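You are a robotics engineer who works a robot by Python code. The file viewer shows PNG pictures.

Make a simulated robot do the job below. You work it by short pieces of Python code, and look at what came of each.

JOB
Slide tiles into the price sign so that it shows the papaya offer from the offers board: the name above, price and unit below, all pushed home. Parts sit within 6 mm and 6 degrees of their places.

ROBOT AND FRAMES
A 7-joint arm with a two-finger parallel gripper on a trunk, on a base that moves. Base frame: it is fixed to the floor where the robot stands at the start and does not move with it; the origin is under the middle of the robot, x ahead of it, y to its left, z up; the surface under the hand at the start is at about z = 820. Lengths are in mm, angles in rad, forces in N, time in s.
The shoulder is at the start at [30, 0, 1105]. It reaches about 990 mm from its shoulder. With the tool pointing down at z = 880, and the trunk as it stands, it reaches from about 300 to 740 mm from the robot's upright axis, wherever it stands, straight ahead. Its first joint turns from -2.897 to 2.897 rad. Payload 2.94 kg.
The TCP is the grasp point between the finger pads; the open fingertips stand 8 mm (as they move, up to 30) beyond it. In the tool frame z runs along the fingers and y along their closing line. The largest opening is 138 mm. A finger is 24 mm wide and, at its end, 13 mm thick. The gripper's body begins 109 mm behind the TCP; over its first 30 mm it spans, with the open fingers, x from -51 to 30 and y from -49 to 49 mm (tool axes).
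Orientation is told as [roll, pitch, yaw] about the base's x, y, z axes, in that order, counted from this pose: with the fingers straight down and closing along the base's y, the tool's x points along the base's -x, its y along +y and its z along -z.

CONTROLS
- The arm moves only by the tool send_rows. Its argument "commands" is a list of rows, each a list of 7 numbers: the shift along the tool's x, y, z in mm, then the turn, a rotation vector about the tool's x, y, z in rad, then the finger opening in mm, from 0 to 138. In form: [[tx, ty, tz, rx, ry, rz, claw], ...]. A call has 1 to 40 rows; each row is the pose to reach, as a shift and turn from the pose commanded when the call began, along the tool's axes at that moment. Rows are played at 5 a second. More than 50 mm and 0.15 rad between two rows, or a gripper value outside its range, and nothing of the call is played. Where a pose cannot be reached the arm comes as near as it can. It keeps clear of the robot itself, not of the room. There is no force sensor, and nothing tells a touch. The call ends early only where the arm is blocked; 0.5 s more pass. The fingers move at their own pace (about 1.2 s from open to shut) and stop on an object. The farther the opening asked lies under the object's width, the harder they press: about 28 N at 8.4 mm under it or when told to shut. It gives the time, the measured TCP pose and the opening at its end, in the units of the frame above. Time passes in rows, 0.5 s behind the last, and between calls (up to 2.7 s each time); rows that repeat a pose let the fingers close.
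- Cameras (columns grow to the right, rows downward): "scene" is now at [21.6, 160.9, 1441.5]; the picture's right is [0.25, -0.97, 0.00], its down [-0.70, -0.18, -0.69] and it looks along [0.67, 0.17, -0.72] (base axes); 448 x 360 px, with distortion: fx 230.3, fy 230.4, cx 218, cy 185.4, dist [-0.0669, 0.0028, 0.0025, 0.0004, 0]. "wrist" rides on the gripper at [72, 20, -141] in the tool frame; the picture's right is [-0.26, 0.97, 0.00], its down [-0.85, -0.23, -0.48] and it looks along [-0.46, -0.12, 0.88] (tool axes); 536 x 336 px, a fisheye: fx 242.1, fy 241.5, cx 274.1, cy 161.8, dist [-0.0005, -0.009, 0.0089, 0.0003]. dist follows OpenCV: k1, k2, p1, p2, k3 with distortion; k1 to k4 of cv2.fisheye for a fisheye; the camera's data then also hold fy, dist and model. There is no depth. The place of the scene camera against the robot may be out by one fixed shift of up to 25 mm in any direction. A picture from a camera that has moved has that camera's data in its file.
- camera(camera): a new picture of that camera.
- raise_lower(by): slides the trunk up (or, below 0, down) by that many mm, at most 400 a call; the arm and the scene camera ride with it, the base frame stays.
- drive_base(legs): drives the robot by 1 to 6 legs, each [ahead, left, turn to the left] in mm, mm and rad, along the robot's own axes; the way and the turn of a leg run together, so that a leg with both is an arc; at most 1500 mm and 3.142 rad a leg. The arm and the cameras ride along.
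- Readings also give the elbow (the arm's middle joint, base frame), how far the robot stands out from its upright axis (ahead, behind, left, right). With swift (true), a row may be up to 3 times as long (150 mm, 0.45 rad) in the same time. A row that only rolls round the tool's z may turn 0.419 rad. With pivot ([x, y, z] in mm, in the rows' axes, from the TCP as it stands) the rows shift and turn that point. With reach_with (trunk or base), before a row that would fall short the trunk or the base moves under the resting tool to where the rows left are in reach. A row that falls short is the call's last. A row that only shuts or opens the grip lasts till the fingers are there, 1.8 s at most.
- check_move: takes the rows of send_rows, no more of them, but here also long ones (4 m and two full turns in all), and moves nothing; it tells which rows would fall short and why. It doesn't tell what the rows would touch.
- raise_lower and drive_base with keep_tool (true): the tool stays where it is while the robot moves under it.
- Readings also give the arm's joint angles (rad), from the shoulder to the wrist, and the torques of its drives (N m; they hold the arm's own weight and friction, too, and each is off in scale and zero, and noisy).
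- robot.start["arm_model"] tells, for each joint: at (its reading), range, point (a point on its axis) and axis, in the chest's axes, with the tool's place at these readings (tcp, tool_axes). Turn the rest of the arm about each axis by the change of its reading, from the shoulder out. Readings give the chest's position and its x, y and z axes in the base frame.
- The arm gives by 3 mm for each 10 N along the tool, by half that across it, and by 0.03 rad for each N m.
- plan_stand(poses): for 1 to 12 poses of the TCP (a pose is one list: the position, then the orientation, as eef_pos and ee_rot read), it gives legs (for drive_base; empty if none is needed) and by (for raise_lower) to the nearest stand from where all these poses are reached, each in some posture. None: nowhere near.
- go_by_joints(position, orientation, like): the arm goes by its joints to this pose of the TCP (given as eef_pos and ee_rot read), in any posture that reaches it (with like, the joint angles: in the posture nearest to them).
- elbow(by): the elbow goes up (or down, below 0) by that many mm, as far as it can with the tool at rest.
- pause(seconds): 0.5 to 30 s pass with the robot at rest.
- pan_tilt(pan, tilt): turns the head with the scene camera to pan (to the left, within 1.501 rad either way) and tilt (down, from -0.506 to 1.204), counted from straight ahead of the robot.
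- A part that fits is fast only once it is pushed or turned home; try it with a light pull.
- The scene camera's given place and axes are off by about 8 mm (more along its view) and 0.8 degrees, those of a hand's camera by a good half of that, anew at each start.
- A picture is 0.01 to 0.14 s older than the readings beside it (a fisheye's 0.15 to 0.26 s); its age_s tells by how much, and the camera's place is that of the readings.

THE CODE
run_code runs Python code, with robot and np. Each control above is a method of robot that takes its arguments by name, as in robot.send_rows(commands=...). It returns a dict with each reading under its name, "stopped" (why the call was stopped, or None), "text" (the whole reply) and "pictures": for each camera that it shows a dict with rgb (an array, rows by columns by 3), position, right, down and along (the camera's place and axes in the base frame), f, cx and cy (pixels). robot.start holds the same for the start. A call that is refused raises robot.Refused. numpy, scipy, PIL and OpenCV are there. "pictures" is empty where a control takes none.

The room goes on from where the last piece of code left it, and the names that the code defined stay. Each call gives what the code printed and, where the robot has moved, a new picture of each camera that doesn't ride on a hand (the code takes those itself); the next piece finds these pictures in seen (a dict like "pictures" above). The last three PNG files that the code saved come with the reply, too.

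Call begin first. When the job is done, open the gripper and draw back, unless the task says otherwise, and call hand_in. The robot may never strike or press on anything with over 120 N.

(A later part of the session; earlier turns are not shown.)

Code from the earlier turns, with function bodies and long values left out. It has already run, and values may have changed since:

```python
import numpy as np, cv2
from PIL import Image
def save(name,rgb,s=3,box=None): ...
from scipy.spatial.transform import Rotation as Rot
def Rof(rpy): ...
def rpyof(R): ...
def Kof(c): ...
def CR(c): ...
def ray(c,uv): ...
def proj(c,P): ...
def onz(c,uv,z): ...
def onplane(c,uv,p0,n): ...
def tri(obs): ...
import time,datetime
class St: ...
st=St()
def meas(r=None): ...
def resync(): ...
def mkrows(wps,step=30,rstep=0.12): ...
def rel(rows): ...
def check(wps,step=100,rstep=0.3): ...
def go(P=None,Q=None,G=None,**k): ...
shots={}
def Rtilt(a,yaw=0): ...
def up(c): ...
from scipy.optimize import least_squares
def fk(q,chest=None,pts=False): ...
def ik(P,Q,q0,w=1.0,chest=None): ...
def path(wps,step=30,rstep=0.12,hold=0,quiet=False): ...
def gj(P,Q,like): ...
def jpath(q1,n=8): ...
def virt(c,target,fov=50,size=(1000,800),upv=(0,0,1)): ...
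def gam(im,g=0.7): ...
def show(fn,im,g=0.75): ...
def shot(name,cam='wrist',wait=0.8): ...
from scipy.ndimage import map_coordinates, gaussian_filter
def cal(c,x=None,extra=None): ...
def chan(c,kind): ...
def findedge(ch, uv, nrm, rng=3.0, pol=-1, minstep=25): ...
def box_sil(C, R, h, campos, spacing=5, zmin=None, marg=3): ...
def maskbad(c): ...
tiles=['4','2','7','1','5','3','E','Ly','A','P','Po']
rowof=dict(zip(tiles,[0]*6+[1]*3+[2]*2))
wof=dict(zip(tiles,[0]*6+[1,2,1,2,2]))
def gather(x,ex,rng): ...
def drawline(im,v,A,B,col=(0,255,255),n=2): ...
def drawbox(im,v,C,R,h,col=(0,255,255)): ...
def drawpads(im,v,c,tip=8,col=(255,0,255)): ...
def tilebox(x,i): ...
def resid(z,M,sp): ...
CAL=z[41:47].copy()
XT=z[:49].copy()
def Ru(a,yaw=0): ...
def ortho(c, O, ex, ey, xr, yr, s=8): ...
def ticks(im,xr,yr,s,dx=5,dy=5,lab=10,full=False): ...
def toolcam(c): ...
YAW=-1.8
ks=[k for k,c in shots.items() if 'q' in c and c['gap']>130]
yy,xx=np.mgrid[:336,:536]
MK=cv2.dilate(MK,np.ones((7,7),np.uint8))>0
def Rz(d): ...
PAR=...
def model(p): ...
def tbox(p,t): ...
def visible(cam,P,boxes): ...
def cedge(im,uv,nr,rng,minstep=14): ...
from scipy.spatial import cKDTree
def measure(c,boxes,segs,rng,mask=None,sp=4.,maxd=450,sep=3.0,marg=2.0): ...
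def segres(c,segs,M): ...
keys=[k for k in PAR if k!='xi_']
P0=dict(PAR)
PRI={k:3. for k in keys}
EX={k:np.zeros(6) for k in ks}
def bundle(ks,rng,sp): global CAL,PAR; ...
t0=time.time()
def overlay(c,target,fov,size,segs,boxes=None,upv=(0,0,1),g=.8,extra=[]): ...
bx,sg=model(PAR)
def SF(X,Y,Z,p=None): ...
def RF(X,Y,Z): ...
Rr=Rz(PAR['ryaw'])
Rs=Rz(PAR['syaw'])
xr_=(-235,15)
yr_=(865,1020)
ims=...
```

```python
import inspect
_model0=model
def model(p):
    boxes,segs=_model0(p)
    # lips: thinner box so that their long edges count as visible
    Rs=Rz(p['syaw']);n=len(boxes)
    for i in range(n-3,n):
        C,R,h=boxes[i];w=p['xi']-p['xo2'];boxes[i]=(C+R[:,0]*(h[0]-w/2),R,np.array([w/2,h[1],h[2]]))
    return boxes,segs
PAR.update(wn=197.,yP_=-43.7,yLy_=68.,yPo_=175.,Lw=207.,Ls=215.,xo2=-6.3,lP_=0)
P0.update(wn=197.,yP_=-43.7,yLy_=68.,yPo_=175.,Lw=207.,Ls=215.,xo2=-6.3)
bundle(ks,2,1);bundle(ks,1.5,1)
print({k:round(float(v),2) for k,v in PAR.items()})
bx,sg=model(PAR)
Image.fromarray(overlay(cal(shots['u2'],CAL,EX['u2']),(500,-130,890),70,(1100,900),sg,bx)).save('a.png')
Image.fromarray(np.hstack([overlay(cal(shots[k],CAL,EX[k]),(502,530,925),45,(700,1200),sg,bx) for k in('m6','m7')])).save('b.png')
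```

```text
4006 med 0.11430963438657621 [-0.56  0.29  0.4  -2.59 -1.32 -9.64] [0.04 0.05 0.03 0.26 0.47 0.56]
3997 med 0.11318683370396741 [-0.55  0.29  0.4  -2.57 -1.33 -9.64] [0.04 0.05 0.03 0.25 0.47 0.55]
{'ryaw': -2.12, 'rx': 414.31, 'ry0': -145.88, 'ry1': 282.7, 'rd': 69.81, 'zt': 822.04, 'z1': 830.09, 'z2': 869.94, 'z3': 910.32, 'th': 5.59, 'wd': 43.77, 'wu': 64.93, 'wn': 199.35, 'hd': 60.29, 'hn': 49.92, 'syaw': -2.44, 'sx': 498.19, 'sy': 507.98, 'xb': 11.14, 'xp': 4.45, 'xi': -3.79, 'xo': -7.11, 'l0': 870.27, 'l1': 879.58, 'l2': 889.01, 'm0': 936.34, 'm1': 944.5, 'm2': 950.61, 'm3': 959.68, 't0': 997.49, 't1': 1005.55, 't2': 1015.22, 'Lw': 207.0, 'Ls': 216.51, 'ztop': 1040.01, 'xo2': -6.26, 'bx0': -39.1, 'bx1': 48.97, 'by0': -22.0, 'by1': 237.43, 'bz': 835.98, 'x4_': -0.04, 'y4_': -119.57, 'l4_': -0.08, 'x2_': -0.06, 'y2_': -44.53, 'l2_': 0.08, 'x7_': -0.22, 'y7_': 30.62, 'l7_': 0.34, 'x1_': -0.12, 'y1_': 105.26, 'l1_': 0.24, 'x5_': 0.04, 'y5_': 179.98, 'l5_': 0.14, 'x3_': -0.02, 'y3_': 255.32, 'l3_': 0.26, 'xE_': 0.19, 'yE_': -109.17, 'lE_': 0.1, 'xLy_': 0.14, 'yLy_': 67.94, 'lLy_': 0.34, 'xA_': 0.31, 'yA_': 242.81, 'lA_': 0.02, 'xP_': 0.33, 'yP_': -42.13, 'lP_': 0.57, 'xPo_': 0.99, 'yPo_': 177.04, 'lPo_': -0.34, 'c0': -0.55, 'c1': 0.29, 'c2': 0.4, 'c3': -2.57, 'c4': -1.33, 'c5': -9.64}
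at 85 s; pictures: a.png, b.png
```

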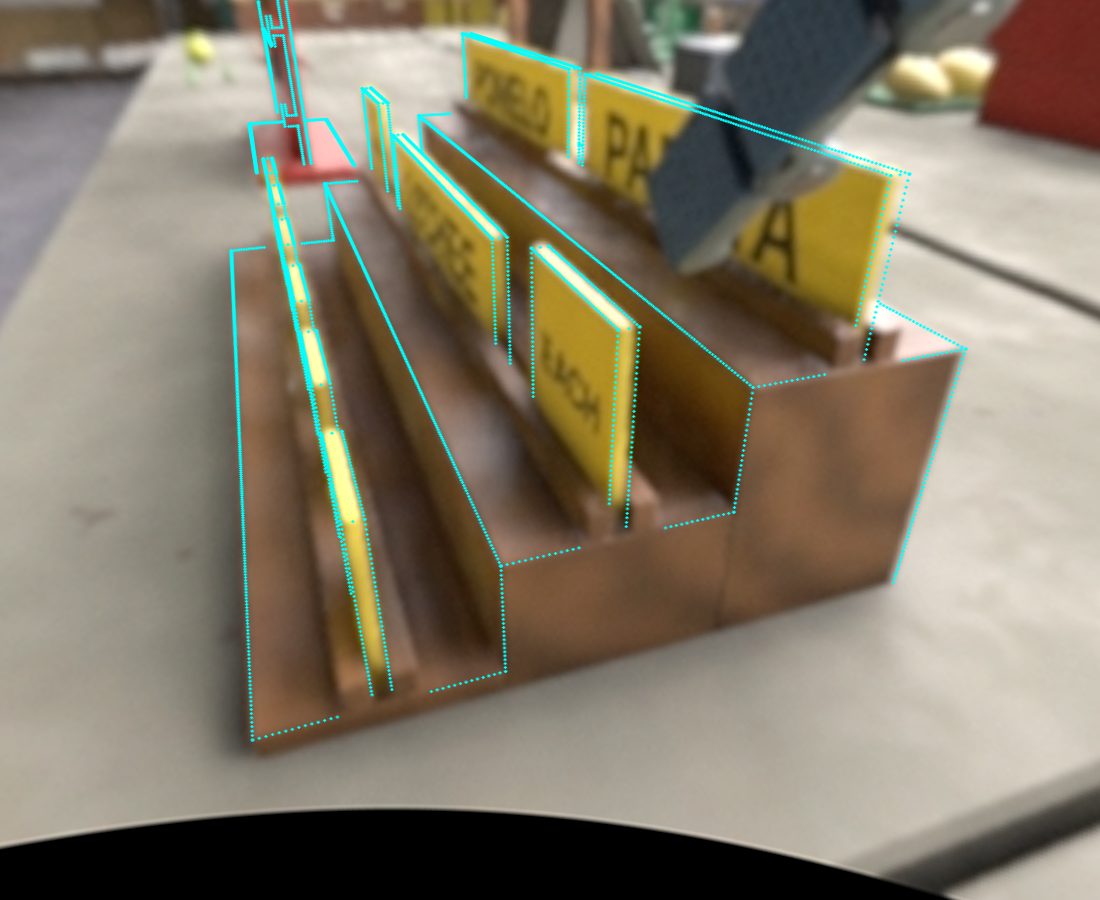

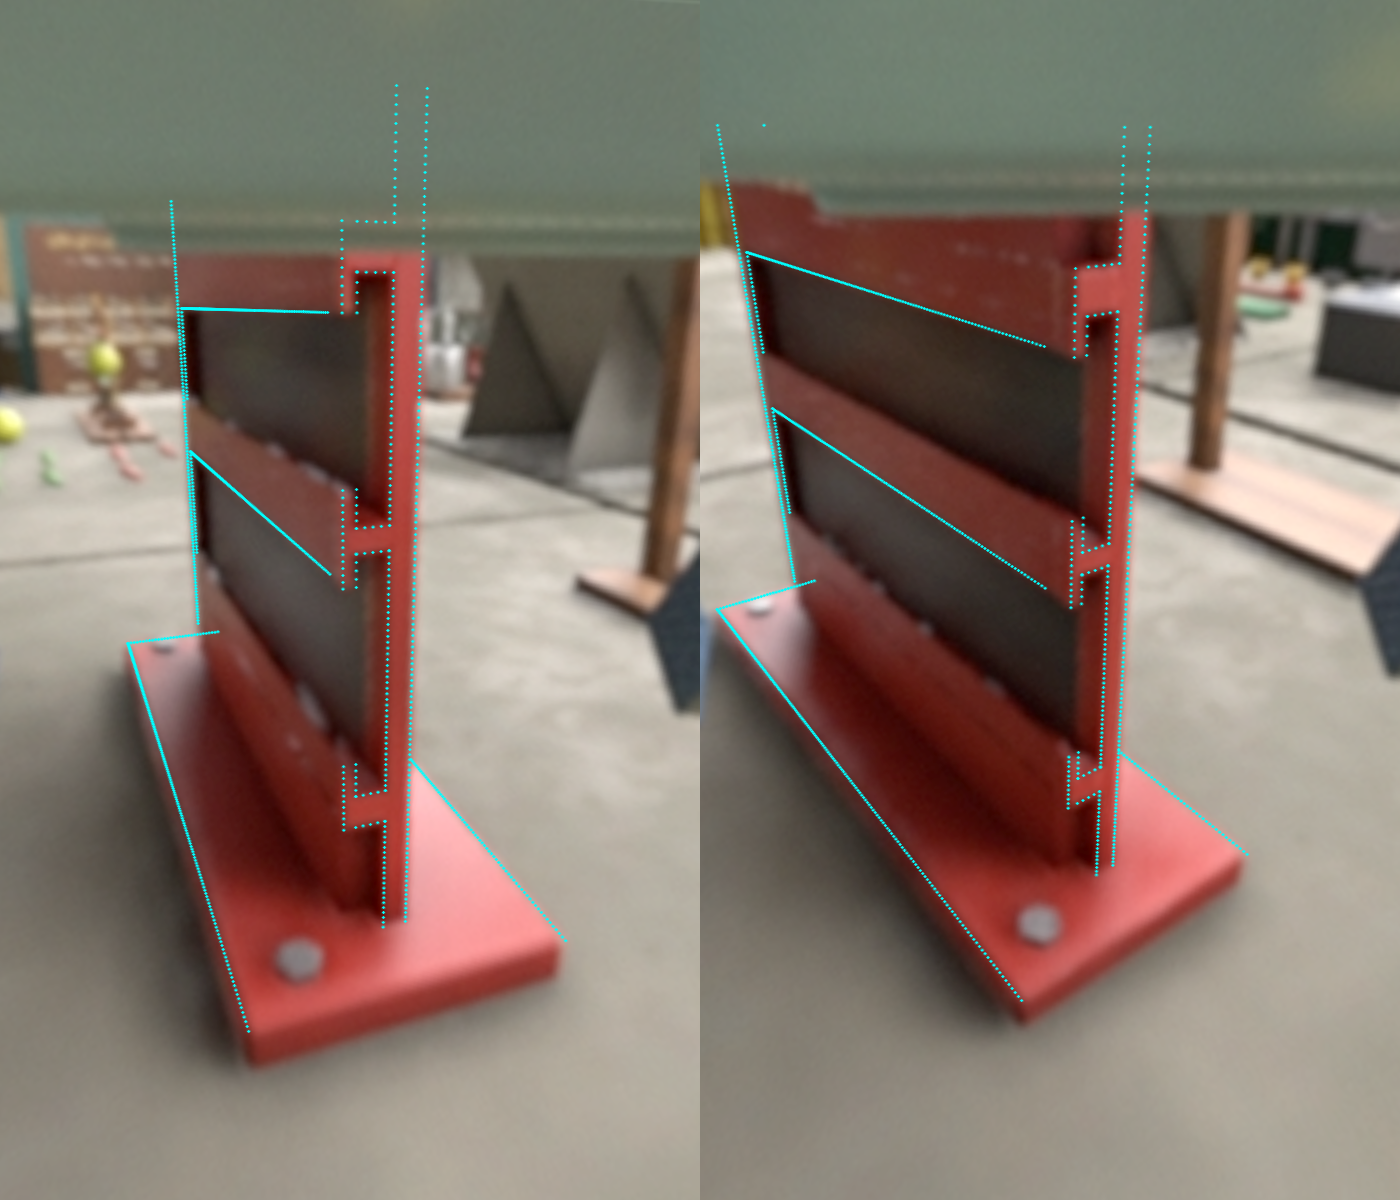

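```python
TC=toolcam(shots['g6']);print(TC['position'])
def gmask(gap):
    if gap>120: return MK
    m=np.zeros((336,536),np.uint8)
    cv2.fillPoly(m,[np.array([(200,672),(243,582),(365,570),(715,517),(870,486),(985,672)])//2],1)
    m[np.hypot(xx-274,yy-162)>262]=1
    for s_ in(-1,1):
        for (z0,z1,t,w) in((-5,28,14,12.5),(-20,0,19,15),(-62,-5,20,13),(-70,-42,24,16),(-112,-55,45,16)):
            pts=np.array([[a,s_*(gap/2+b),c_] for a in(-w,w) for b in(-0.5,t) for c_ in(z0,z1)])
            cv2.fillConvexPoly(m,cv2.convexHull(proj(TC,pts).astype(np.int32)),1)
    m=cv2.dilate(m,np.ones((5,5),np.uint8))>0;m[:5]=m[-5:]=True;m[:,:5]=m[:,-5:]=True
    return m
def toolpose(c):
    # TCP pose implied by a (calibrated) camera pose
    R=CR(c)@CR(TC).T; return c['position']-R@TC['position'],R
def locate(c,boxes,segs,mask,rngs=(2.5,1.5),e0=None,verbose=True):
    e=np.zeros(6) if e0 is None else e0.copy()
    for rng in rngs:
        M=measure(cal(c,CAL,e),boxes,segs,rng,mask,sp=3)
        w=min(1,np.sqrt(150/max(len(M),1)))
        f=lambda e:np.r_[segres(cal(c,CAL,e),segs,M)*w/0.4,e/np.array([.07]*3+[.6]*3)]
        s=least_squares(f,e,loss='soft_l1',f_scale=1.0);e=s.x
    if verbose: print('locate n',len(M),'med',np.median(np.abs(s.fun[:len(M)]))*.4/w,'e',e)
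    return cal(c,CAL,e)
TIP=25.
def tcp_for_tip(tip,Q): return np.array(tip,float)-Q[:,2]*TIP
Qn=Ru(40,PAR['ryaw'])
tipP=RF(2.5*PAR['rd']+0.6,-42,940); GP=tcp_for_tip(tipP,Qn);print(GP)
go([470,-100,1030],Ru(42,YAW))
o=check([(GP+[0,0,50],Qn,30.),(GP,Qn,30.)])
go(GP+[0,0,45],Qn,30.)
c=shot('p1');bx,sg=model(PAR);cc=locate(c,bx,sg,gmask(c['gap']));tp,tR=toolpose(cc);print(tp-(GP+[0,0,45]),Rot.from_matrix(tR@Qn.T).as_rotvec()*57.3)
def fsegs(tp,tR,gap):
    out=[]
    for s_ in(-1,1):
        P=[tp+tR@np.array([a,s_*gap/2,b]) for a,b in((-12,-10),(-12,TIP),(12,TIP),(12,-10))]
        out+=[(P[i],P[i+1],'held') for i in range(3)]
    return out
Image.fromarray(overlay(cc,tipP,55,(1000,1000),sg+fsegs(tp,tR,c['gap']),None)).save('a.png')
im=c['rgb'].copy();m=gmask(c['gap']);im[m]=im[m]//2+60;save('b.png',im,2)
```

```text
[  78.58   18.77 -149.25]
[587.15 -64.51 959.15]
t 86.2 pos [ 469.3  -99.9 1031.3] err [-0.7  0.1  1.3] rerr [-0.29 -0.08 -0.21] gap 137.8 q [ 0.78  0.81 -0.04  1.13  0.53  1.74 -2.41]
every row is in reach
t 87.8 pos [ 588.6  -64.6 1005.1] err [ 1.45 -0.09  0.95] rerr [ 0.33 -0.1   0.05] gap 29.5 q [ 0.64  1.09  0.01  0.65  0.57  1.8  -2.15]
locate n 375 med 0.33598075761831664 e [ 0.36  0.06 -0.23  0.52  2.46 -0.01]
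[1.66 0.38 0.99] [-0.55 -0.17  0.34]
at 89 s; pictures: scene, a.png, b.png
```

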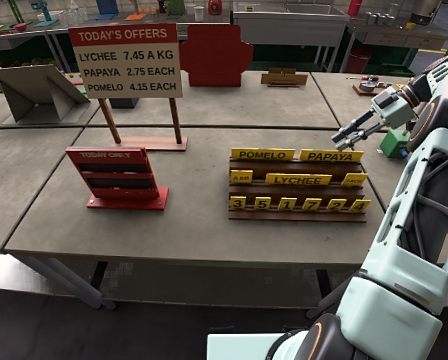

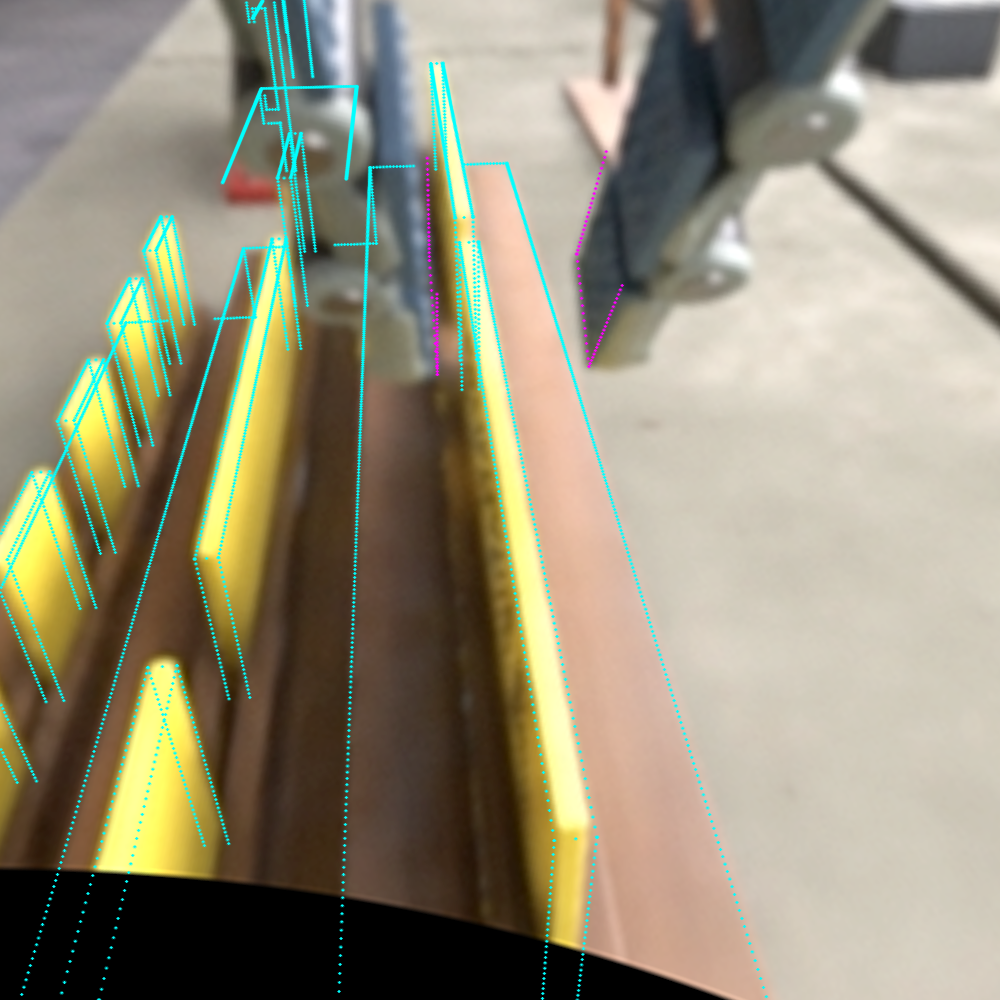

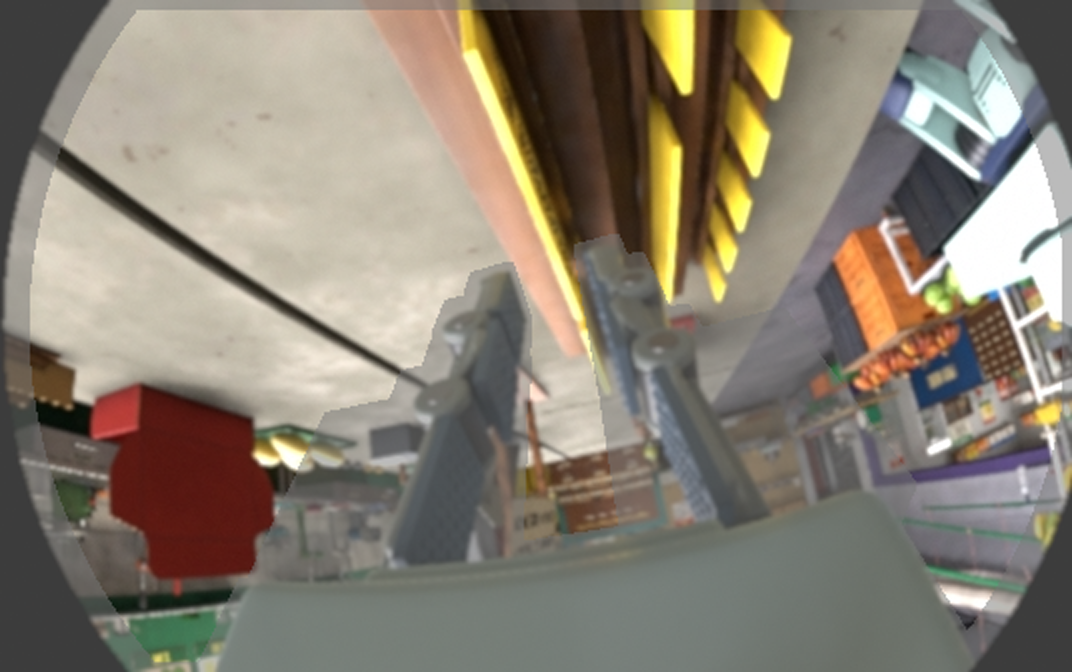

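```python
def vis(name,target,Q,boxes,segs):
    c=shot(name);cc=locate(c,boxes,segs,gmask(c['gap']));tp,tR=toolpose(cc)
    g_=toolpose(cal(c))
    print('vis err',tp-target,Rot.from_matrix(tR@Q.T).as_rotvec()*57.3,'| cam-read',g_[0]-target,Rot.from_matrix(g_[1]@Q.T).as_rotvec()*57.3,'| read',c['tp']-target)
    return cc,tp,tR
go(GP+[-1.5,0,-0.5],step=10)
cc,tp,tR=vis('p2',GP,Qn,bx,sg)
Image.fromarray(overlay(cc,tipP,55,(1000,1000),sg+fsegs(tp,tR,cc['gap']),bx)).save('a.png')
```

```text
t 89.9 pos [585.4 -64.6 958.3] err [-0.25 -0.09 -0.35] rerr [-0.18 -0.04  0.09] gap 29.5 q [ 0.64  1.11  0.01  0.74  0.55  1.7  -2.21]
locate n 369 med 0.41366927913973267 e [ 0.02 -0.15  0.05 -0.84 -0.66  0.36]
vis err [-1.12 -0.26 -0.97] [-0.19  0.06  0.1 ] | cam-read [-2.22 -0.06  0.04] [-0.15  0.06  0.25] | read [-1.75 -0.09 -0.65]
at 91 s; pictures: scene, a.png
```

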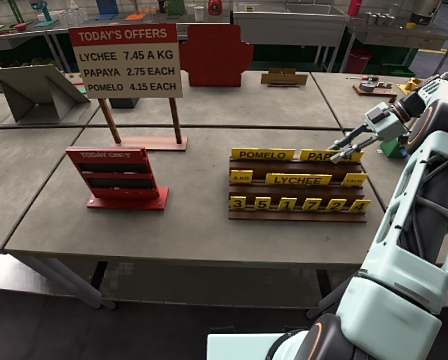

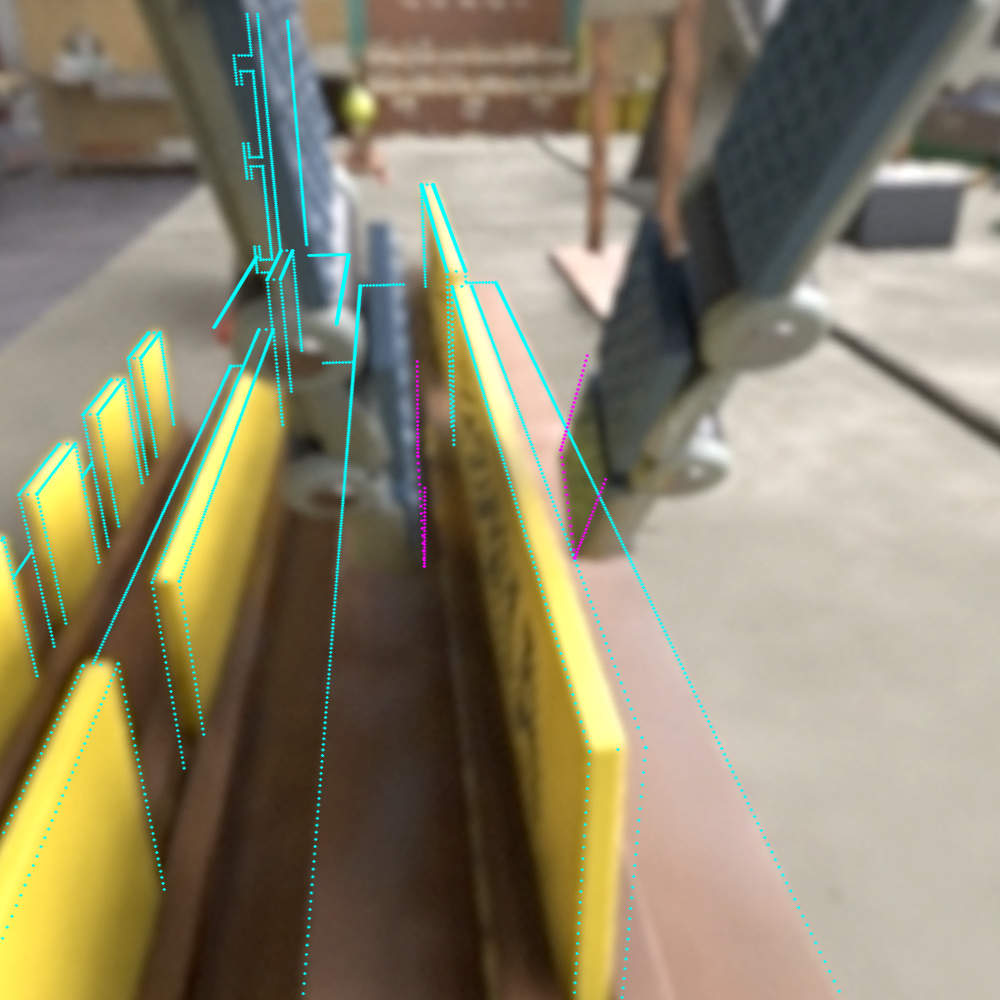

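```python
go(G=12.); go(G=0.,hold=2)
c=shot('p3');print(c['gap'],c['tp']-GP)
go(st.p+[0,0,20],step=5)
go(st.p+[0,0,45],step=15)
c=shot('p4');print(c['gap'])
v1=virt(toolcam(shots['p3']),(15,0,-10),75,(700,1000),upv=Qn.T@[0,0,1]);v2=virt(toolcam(c),(15,0,-10),75,(700,1000),upv=Qn.T@[0,0,1])
show('a.png',np.hstack([v1['rgb'],v2['rgb']]),.85)
```

```text
t 91.3 pos [585.4 -64.6 958.5] err [-0.25 -0.09 -0.15] rerr [-0.24  0.01  0.07] gap 11.2 q [ 0.64  1.11  0.01  0.74  0.55  1.7  -2.21]
t 92.5 pos [585.9 -65.1 958.1] err [ 0.25 -0.59 -0.55] rerr [-0.24 -0.21  0.12] gap 3.9 q [ 0.64  1.11  0.01  0.75  0.55  1.7  -2.22]
3.9 [-1.25 -0.59 -1.05]
t 94.5 pos [586.4 -64.7 977.8] err [ 0.75 -0.19 -0.85] rerr [-0.24  0.01  0.13] gap 3.9 q [ 0.64  1.09  0.02  0.72  0.55  1.73 -2.19]
t 95.6 pos [ 585.1  -66.4 1022.7] err [-0.55 -1.89 -0.95] rerr [-0.12  0.05  0.17] gap 3.9 q [ 0.64  1.07  0.03  0.65  0.56  1.82 -2.13]
3.9
at 96 s; pictures: scene, a.png
```

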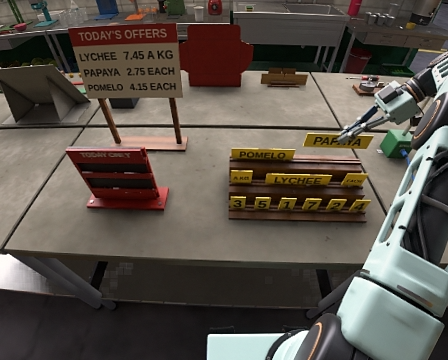

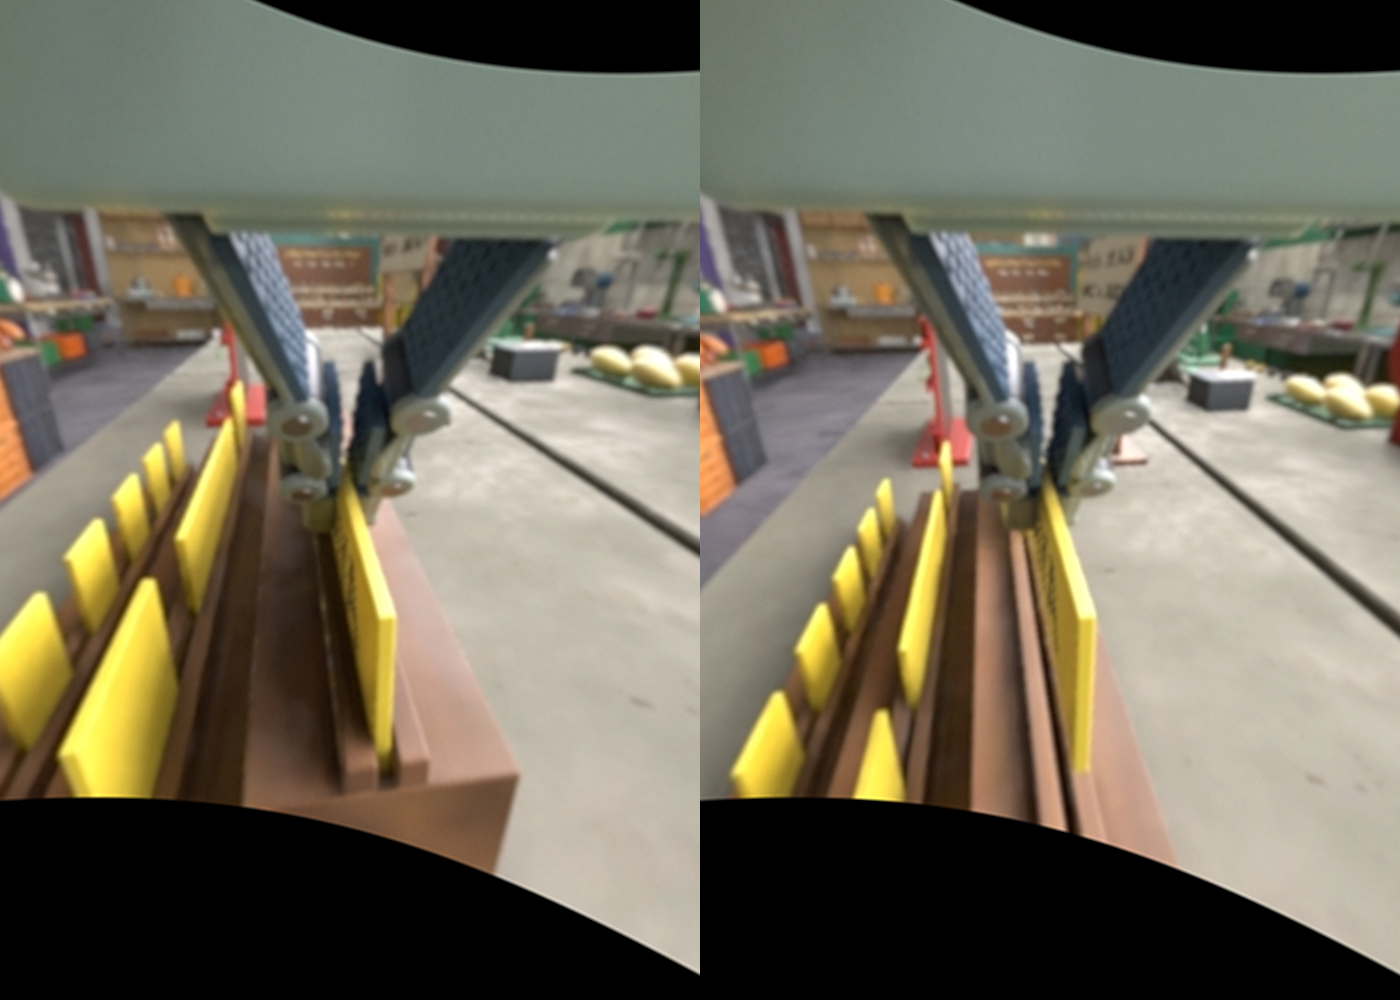

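```python
def boxsegs(C,R,h,tag='held'):
    segs=[]
    for ax in range(3):
        a,b=[i for i in range(3) if i!=ax]
        for sa in(-1,1):
            for sb in(-1,1):
                u=np.zeros(3);u[a]=sa;u[b]=sb;u1=u.copy();u[ax]=-1;u1[ax]=1
                segs.append((C+R@(u*h),C+R@(u1*h),tag))
    return segs
def fit_held(c,C0,R0_,h,sd=(1,1,1,1,2,2),rngs=(3,2,1.5),mask=None):
    ct=toolcam(c);e=np.zeros(6);mask=gmask(c['gap']) if mask is None else mask
    pose=lambda e:(C0+R0_@e[3:],R0_@Rot.from_rotvec(np.radians(e[:3])).as_matrix())
    for rng in rngs:
        C,R=pose(e);M=measure(ct,[(C,R,h)],boxsegs(C,R,h),rng,mask,sp=2,sep=2.5,marg=1.5)
        f=lambda e:np.r_[segres(ct,boxsegs(*pose(e),h),M)/0.6,e/np.array(sd)]
        s=least_squares(f,e,loss='soft_l1');e=s.x
    print('held n',len(M),'med',np.median(np.abs(s.fun[:len(M)]))*.6,'e',e,'sd',np.sqrt(np.diag(np.linalg.inv(s.jac.T@s.jac))))
    return pose(e)
hN=np.array([2.0,99,24.7])
Cw,Rw,_=tbox(PAR,'P');Rw=Rz(PAR['ryaw'])
tp3=GP+[-0.6,-0.5,-1.0]
HC=Qn.T@(Cw-tp3);HC[1]=0;HR=Qn.T@Rw;print(HC)
Qs=Ru(40,PAR['syaw'])
def tcp_for_tile(Cworld,Q): return np.array(Cworld)-Q@HC
T0=tcp_for_tile(SF(.3,-99-60,978),Qs);print(T0)
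go(st.p+[0,0,15])
path([([500,0,1040],Qs,None),([T0[0],T0[1],1030],None,None),(T0,None,None)],step=25)
c=shot('p5');print(c['gap'])
HC1,HR1=fit_held(c,HC,HR,hN)
ct=toolcam(c)
Image.fromarray(overlay(ct,(15,0,-10),60,(800,1200),boxsegs(HC1,HR1,hN),[(HC1,HR1,hN)],upv=Qn.T@[0,0,1])).save('a.png')
print(HC1,Rot.from_matrix(HR.T@HR1).as_rotvec()*57.3)
```

```text
[ 2.09  0.   28.11]
[ 491.02  332.66 1000.88]
t 97.0 pos [ 585.8  -64.6 1038.1] err [ 0.15 -0.09 -0.55] rerr [ 0.1  -0.14  0.08] gap 3.9 q [ 0.65  1.07  0.03  0.61  0.56  1.85 -2.11]
t 101.6 pos [ 490.9  334.3 1001.6] err [-0.12  1.64  0.72] rerr [ 0.1  -0.09 -0.26] gap 3.9 q [ 0.18  0.41  0.2   1.91  0.79  0.96 -2.04]
3.9
held n 115 med 0.2193235001911959 e [ 0.09 -0.03 -0.52  0.21 -0.37 -0.07] sd [0.62 0.16 0.17 0.29 0.78 1.3 ]
[ 2.42 -0.21 27.92] [ 0.09 -0.03 -0.52]
at 102 s; pictures: scene, a.png
```

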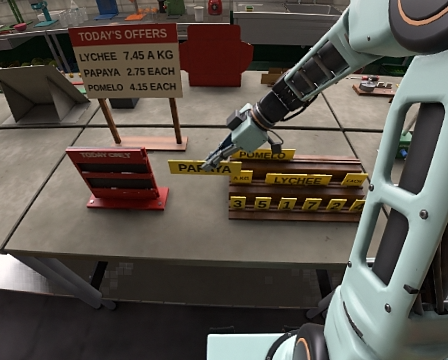

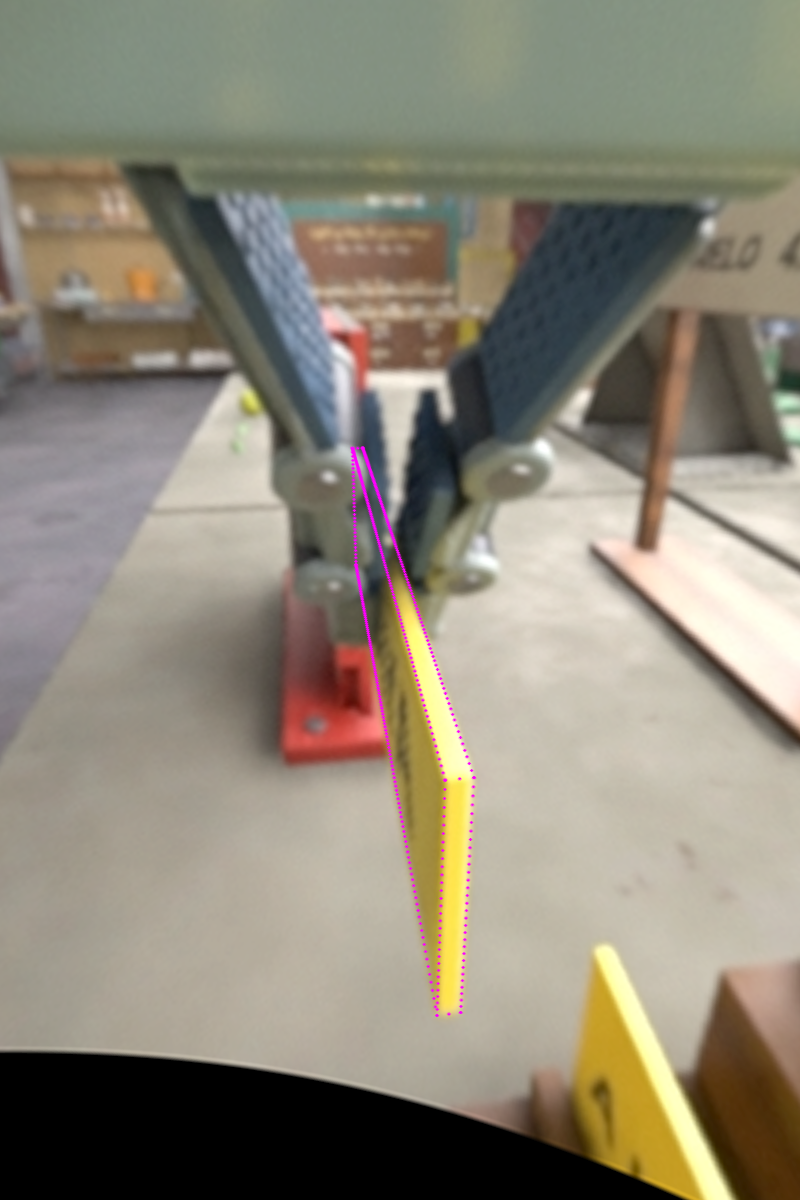

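```python
PAR['th']=4.3
signsegs=[s for s in model(PAR)[1] if s[2]=='sign'];signbox=model(PAR)[0][-7:]
def toS(P): return (np.array(P)-SF(0,0,0))@Rz(PAR['syaw'])
def report(tp,tR,HC,HR,h,lab=''):
    C=tp+tR@HC;R=tR@HR
    lead=toS(C+R[:,1]*h[1]);rv=Rot.from_matrix(Rz(PAR['syaw']).T@R).as_rotvec()*57.3
    print(lab,'lead centre XYZ',lead,'rot',rv,'tail',toS(C-R[:,1]*h[1]))
    return lead,rv
def look(name,HC,HR,h,more=[]):
    c=shot(name);tp,tR=toolpose(cal(c));held=(tp+tR@HC,tR@HR,h+[.7,.7,.7])
    cc=locate(c,signbox+[held]+more,signsegs,gmask(c['gap']))
    report(c['tp'],c['tR'],HC,HR,h,'read');report(tp,tR,HC,HR,h,'cam ');tp,tR=toolpose(cc);o=report(tp,tR,HC,HR,h,'vis ')
    return cc,tp,tR,o
def pose_for(lead,HC,HR,h,rv=(0,0,0)):
    R=Rz(PAR['syaw'])@Rot.from_rotvec(np.radians(rv)).as_matrix();Q=R@HR.T
    return SF(*lead)-R[:,1]*h[1]-Q@HC,Q
HC,HR=HC1,HR1
P_,Q_=pose_for((.3,-25,978),HC,HR,hN);go(P_,Q_,step=12)
P_,Q_=pose_for((.3,-7,978),HC,HR,hN);go(P_,Q_,step=6)
cc,tp,tR,o=look('p6',HC,HR,hN)
held=(tp+tR@HC,tR@HR,hN)
Image.fromarray(overlay(cc,SF(0,0,930),40,(700,1100),signsegs+boxsegs(*held),signbox+[held])).save('a.png')
sc=shot('sc6','scene',0)
v=virt(sc,SF(0,0,960),24,(1200,800));show('b.png',v['rgb'])
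```

```text
t 103.4 pos [ 493.1  366.8 1000. ] err [ 0.62 -1.24 -0.97] rerr [ 0.26 -0.08 -0.16] gap 3.9 q [ 0.13  0.42  0.23  1.9   0.8   0.92 -1.99]
t 104.5 pos [ 493.2  386.2 1000.8] err [-0.04  0.18 -0.17] rerr [ 0.26 -0.08 -0.16] gap 3.9 q [ 0.1   0.42  0.24  1.9   0.8   0.89 -1.96]
locate n 21 med 0.12524169427488158 e [-0.02 -0.14  0.   -0.72  0.21  0.11]
read lead centre XYZ [ -0.2   -6.66 978.25] rot [ 0.26 -0.07 -0.16] tail [  -0.76 -204.65  977.36]
cam  lead centre XYZ [ -1.62  -6.82 978.09] rot [ 0.24 -0.09 -0.06] tail [  -1.84 -204.82  977.27]
vis  lead centre XYZ [ -0.17  -6.84 978.09] rot [ 0.23 -0.14 -0.19] tail [  -0.84 -204.84  977.3 ]
at 105 s; pictures: scene, a.png, b.png
```

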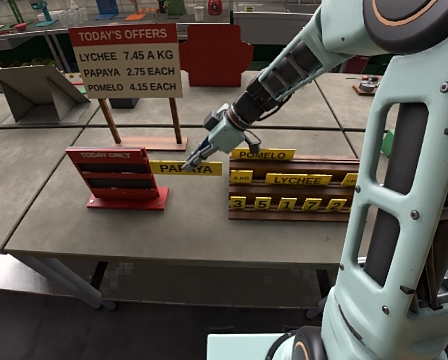

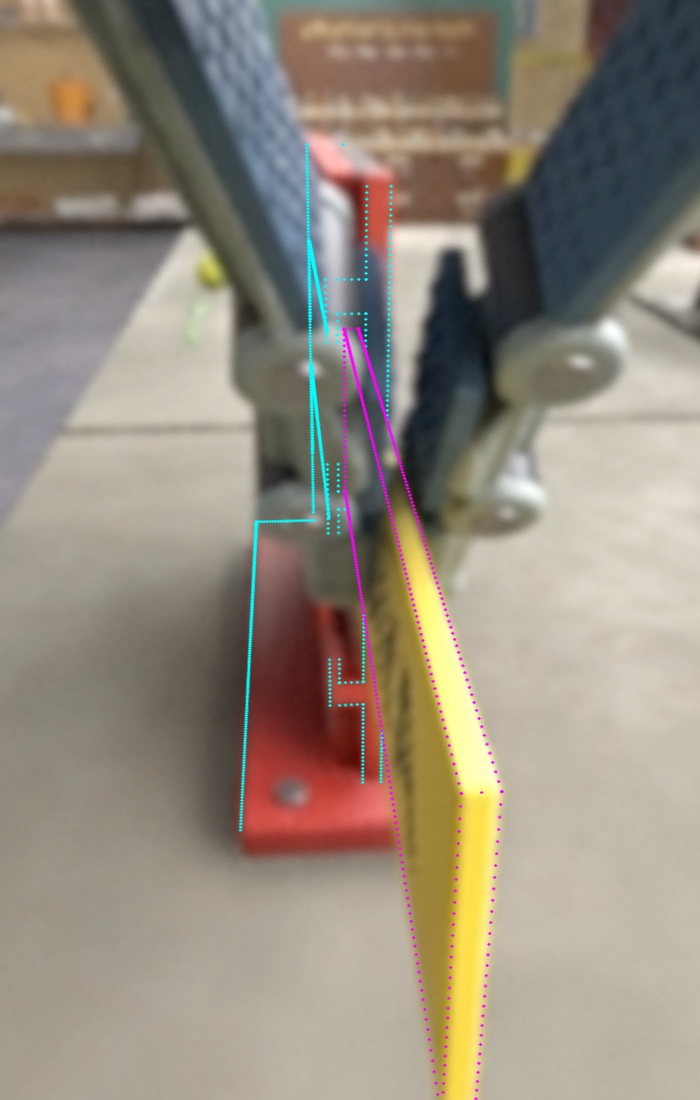

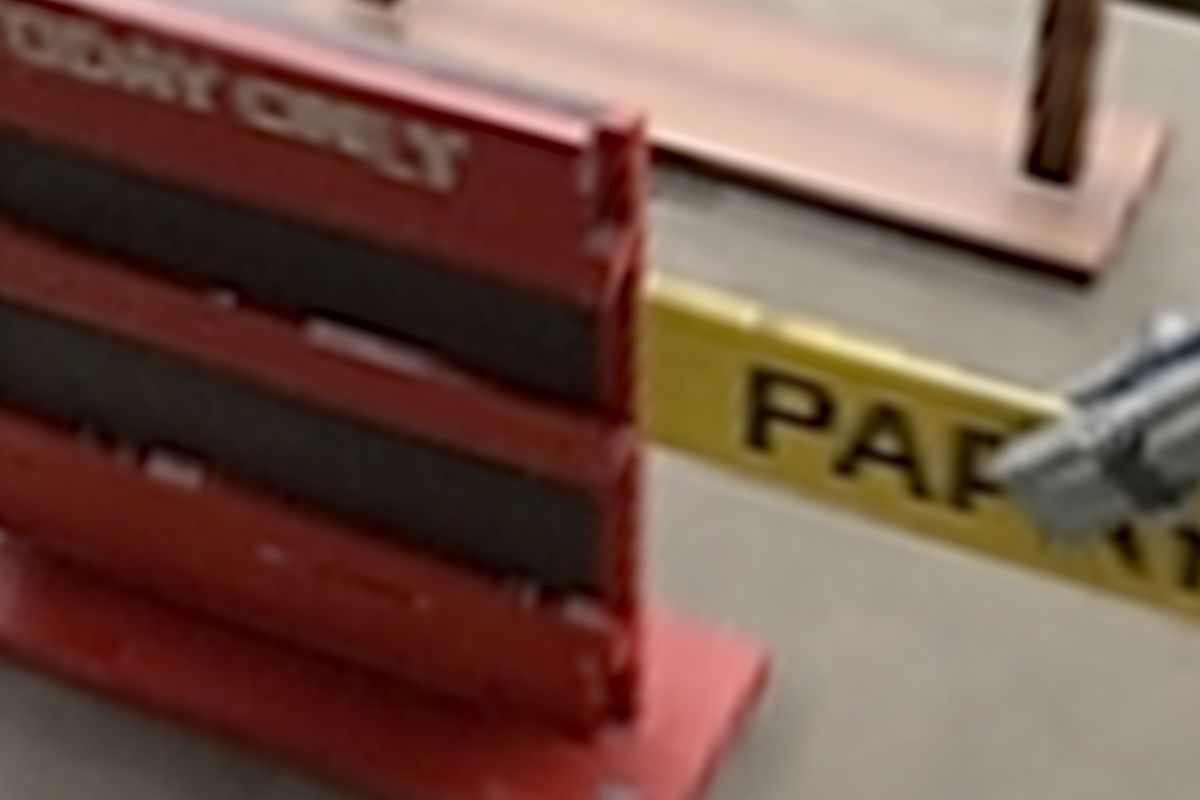

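```python
def mv(dX=0,dY=0,dZ=0,step=3,**k): return go(st.p+Rz(PAR['syaw'])@np.array([dX,dY,dZ],float),step=step,**k)
def torq(): print('torq',st.r['joint torques'])
torq()
mv(.4,6.5,0,step=2);torq()
mv(0,6.5,0,step=2);torq()
cc,tp,tR,o=look('p7',HC,HR,hN)
a_,b_=fit_held(shots['p7'],HC,HR,hN)
sc=shot('sc7','scene',0)
v=virt(sc,SF(0,0,960),24,(1200,800));show('b.png',v['rgb'])
```

```text
torq [-0.6, -12.69, 2.02, -4.59, 1.17, 0.71, 0.0]
t 106.4 pos [ 494.4  392.  1000.4] err [ 0.48 -0.5  -0.57] rerr [ 0.26 -0.08 -0.16] gap 3.9 q [ 0.09  0.43  0.24  1.89  0.8   0.89 -1.95]
torq [-0.71, -12.42, 2.2, -4.68, 1.18, 0.6, 0.02]
t 107.7 pos [ 492.6  398.7 1002.6] err [-1.6  -0.29  1.63] rerr [ 0.08 -0.12 -0.14] gap 3.9 q [ 0.08  0.43  0.25  1.89  0.8   0.87 -1.94]
torq [-0.63, -12.41, 2.55, -4.83, 1.55, 0.67, -0.07]
locate n 25 med 0.14070054913118515 e [-0.03 -0.07 -0.02 -1.06  0.33  0.2 ]
read lead centre XYZ [ -0.76   5.7  979.62] rot [ 0.14 -0.07 -0.05] tail [  -0.93 -192.3   979.12]
cam  lead centre XYZ [ -0.9    5.13 978.64] rot [ 0.1  -0.09 -0.03] tail [  -0.99 -192.87  978.31]
vis  lead centre XYZ [  0.57   5.22 978.76] rot [ 0.11 -0.13 -0.08] tail [   0.28 -192.78  978.38]
held n 115 med 0.16872672680576603 e [-0.01  0.09  0.81 -0.98  1.69 -0.79] sd [0.63 0.17 0.18 0.32 0.81 1.39]
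at 108 s; pictures: scene, b.png
```

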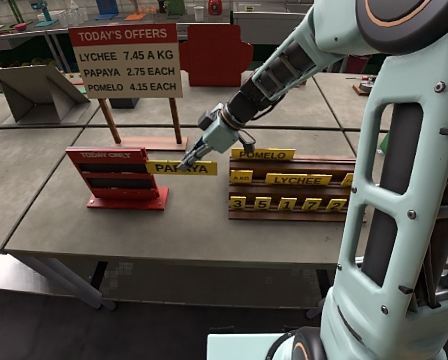

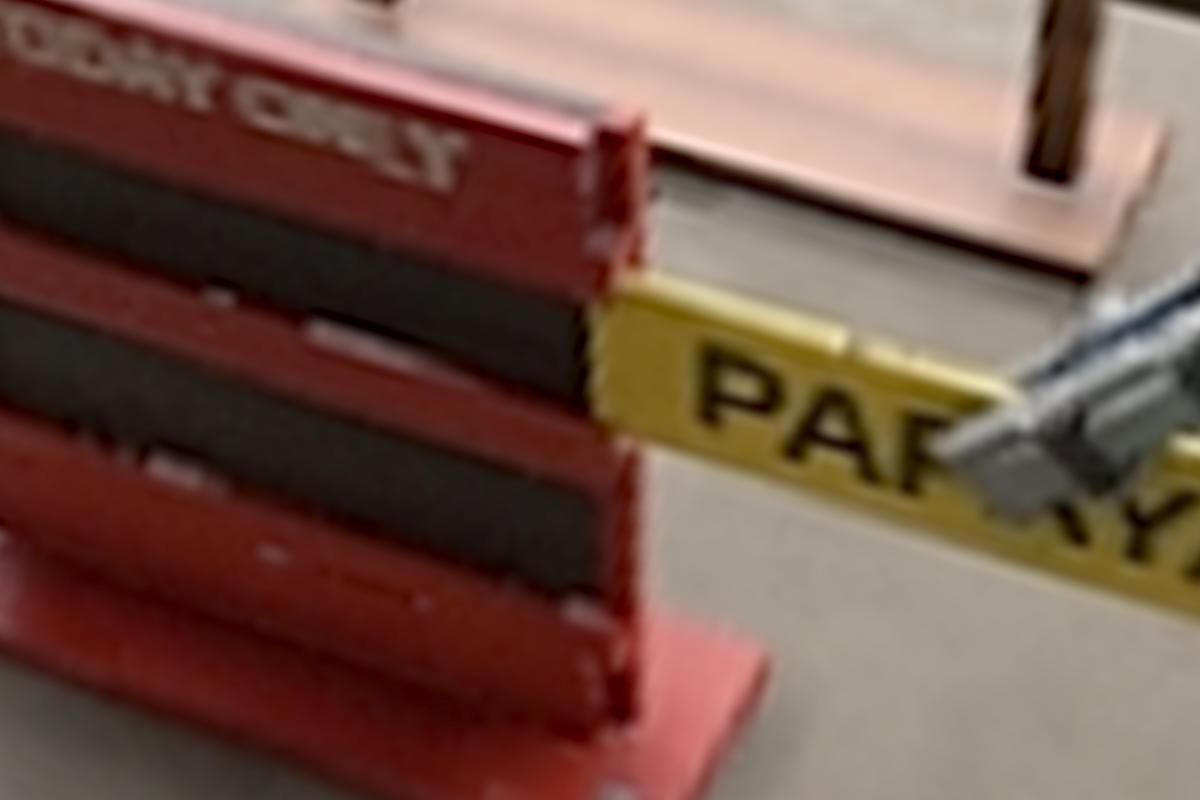

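```python
def cmp(ns,fn='a.png',tgt=(15,0,-10),fov=35,size=(450,1100)):
    show(fn,np.hstack([virt(toolcam(shots[n]),tgt,fov,size,upv=Qn.T@[0,0,1])['rgb'] for n in ns]),.85)
cmp(['p5','p6','p7'],tgt=(25,0,-20))
a_,b_=fit_held(shots['p6'],HC,HR,hN)
```

```text
held n 114 med 0.17538786221101058 e [ 0.19  0.05  0.83 -1.08  1.4  -0.21] sd [0.63 0.16 0.18 0.31 0.8  1.36]
at 108 s; pictures: a.png
```

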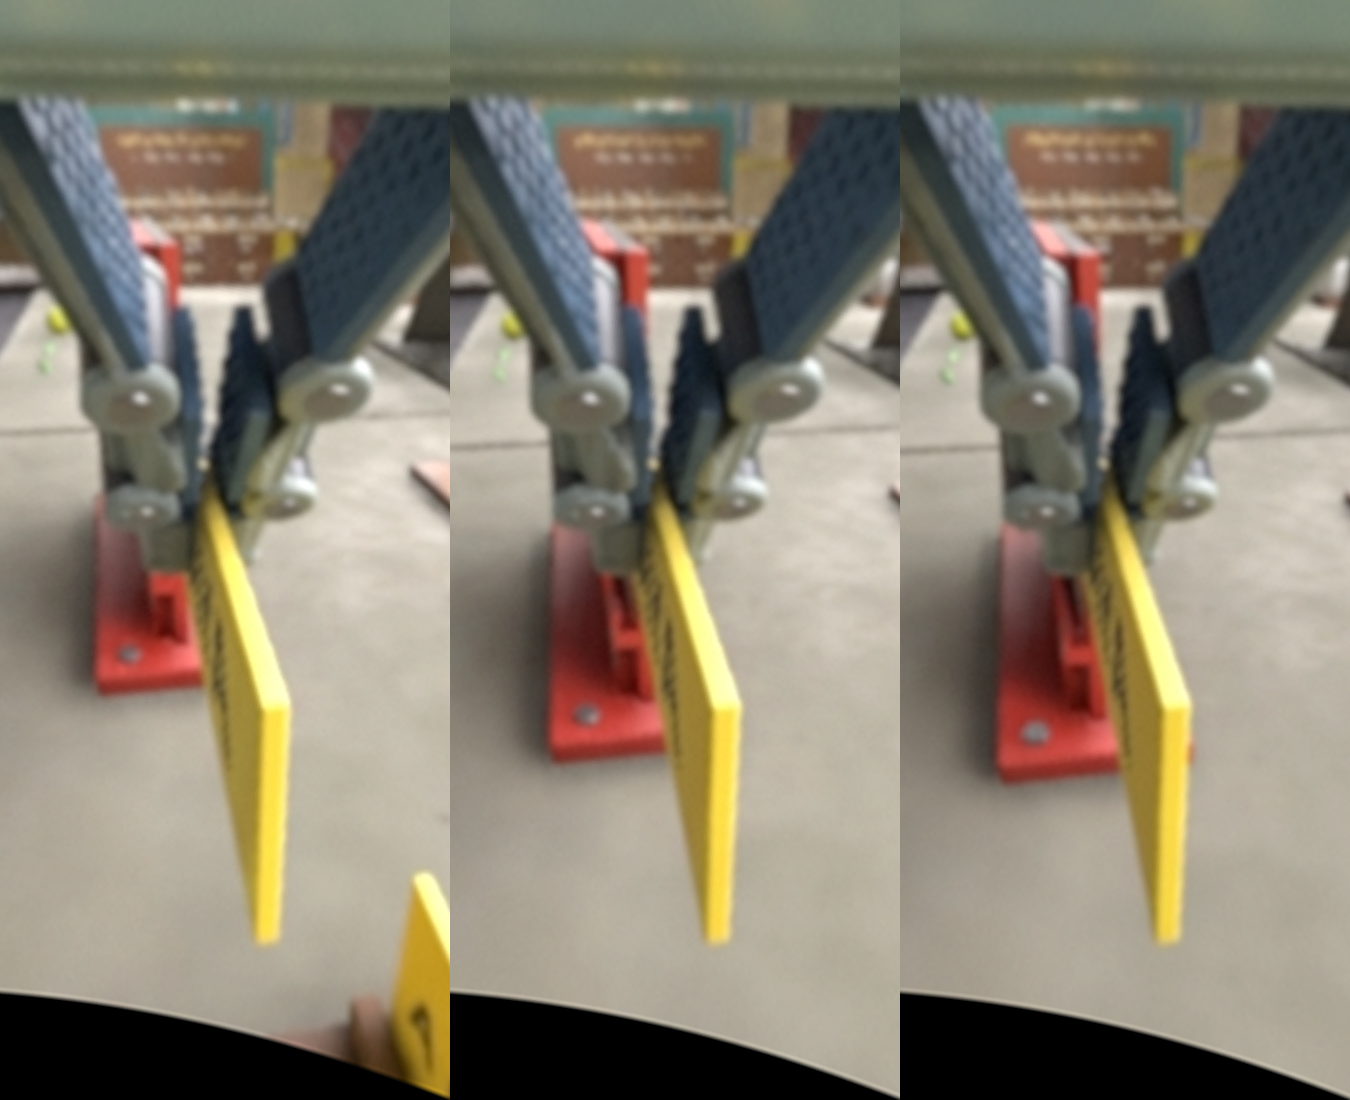

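```python
mv(.6,0,-.5)
for i in range(3):
    mv(0,6,0,step=2);torq()
cc,tp,tR,o=look('p8',HC,HR,hN)
a_,b_=fit_held(shots['p8'],HC,HR,hN)
sc=shot('sc8','scene',0)
v=virt(sc,SF(0,0,960),24,(1200,800));show('b.png',v['rgb'])
```

```text
t 108.7 pos [ 492.6  398.7 1002.4] err [-2.2  -0.27  1.93] rerr [ 0.14 -0.08 -0.05] gap 3.9 q [ 0.08  0.43  0.25  1.89  0.8   0.87 -1.94]
t 109.7 pos [ 495.2  405.6 1001.5] err [0.15 0.64 1.03] rerr [-0.09 -0.07 -0.16] gap 3.9 q [ 0.07  0.44  0.25  1.88  0.8   0.87 -1.92]
torq [-0.64, -13.31, 2.44, -4.97, 1.5, 0.74, -0.02]
t 110.6 pos [ 494.3  409.7 1001.5] err [-1.01 -1.26  1.03] rerr [-0.09 -0.07 -0.16] gap 3.9 q [ 0.06  0.44  0.25  1.87  0.8   0.86 -1.91]
torq [-0.45, -13.1, 2.68, -5.0, 1.45, 0.83, 0.05]
t 111.4 pos [ 495.3  416.  1000.7] err [-0.26 -0.95  0.23] rerr [ 0.2  -0.08 -0.11] gap 3.9 q [ 0.05  0.44  0.26  1.87  0.8   0.85 -1.91]
torq [-0.99, -12.25, 2.62, -4.89, 1.3, 0.52, 0.04]
locate n 34 med 0.19356063604203477 e [-0.01 -0.15 -0.    0.16 -0.15  0.91]
read lead centre XYZ [  1.21  23.31 978.04] rot [ 0.2  -0.07 -0.11] tail [   0.84 -174.69  977.34]
cam  lead centre XYZ [  0.88  21.38 978.94] rot [ 0.24  0.02 -0.12] tail [   0.46 -176.62  978.13]
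vis  lead centre XYZ [  1.56  22.11 978.39] rot [ 0.21 -0.04 -0.26] tail [   0.65 -175.89  977.66]
held n 110 med 0.1329860875959642 e [ 0.17  0.19  0.76 -0.84  1.69 -0.79] sd [0.64 0.17 0.18 0.32 0.81 1.4 ]
at 112 s; pictures: scene, b.png
```

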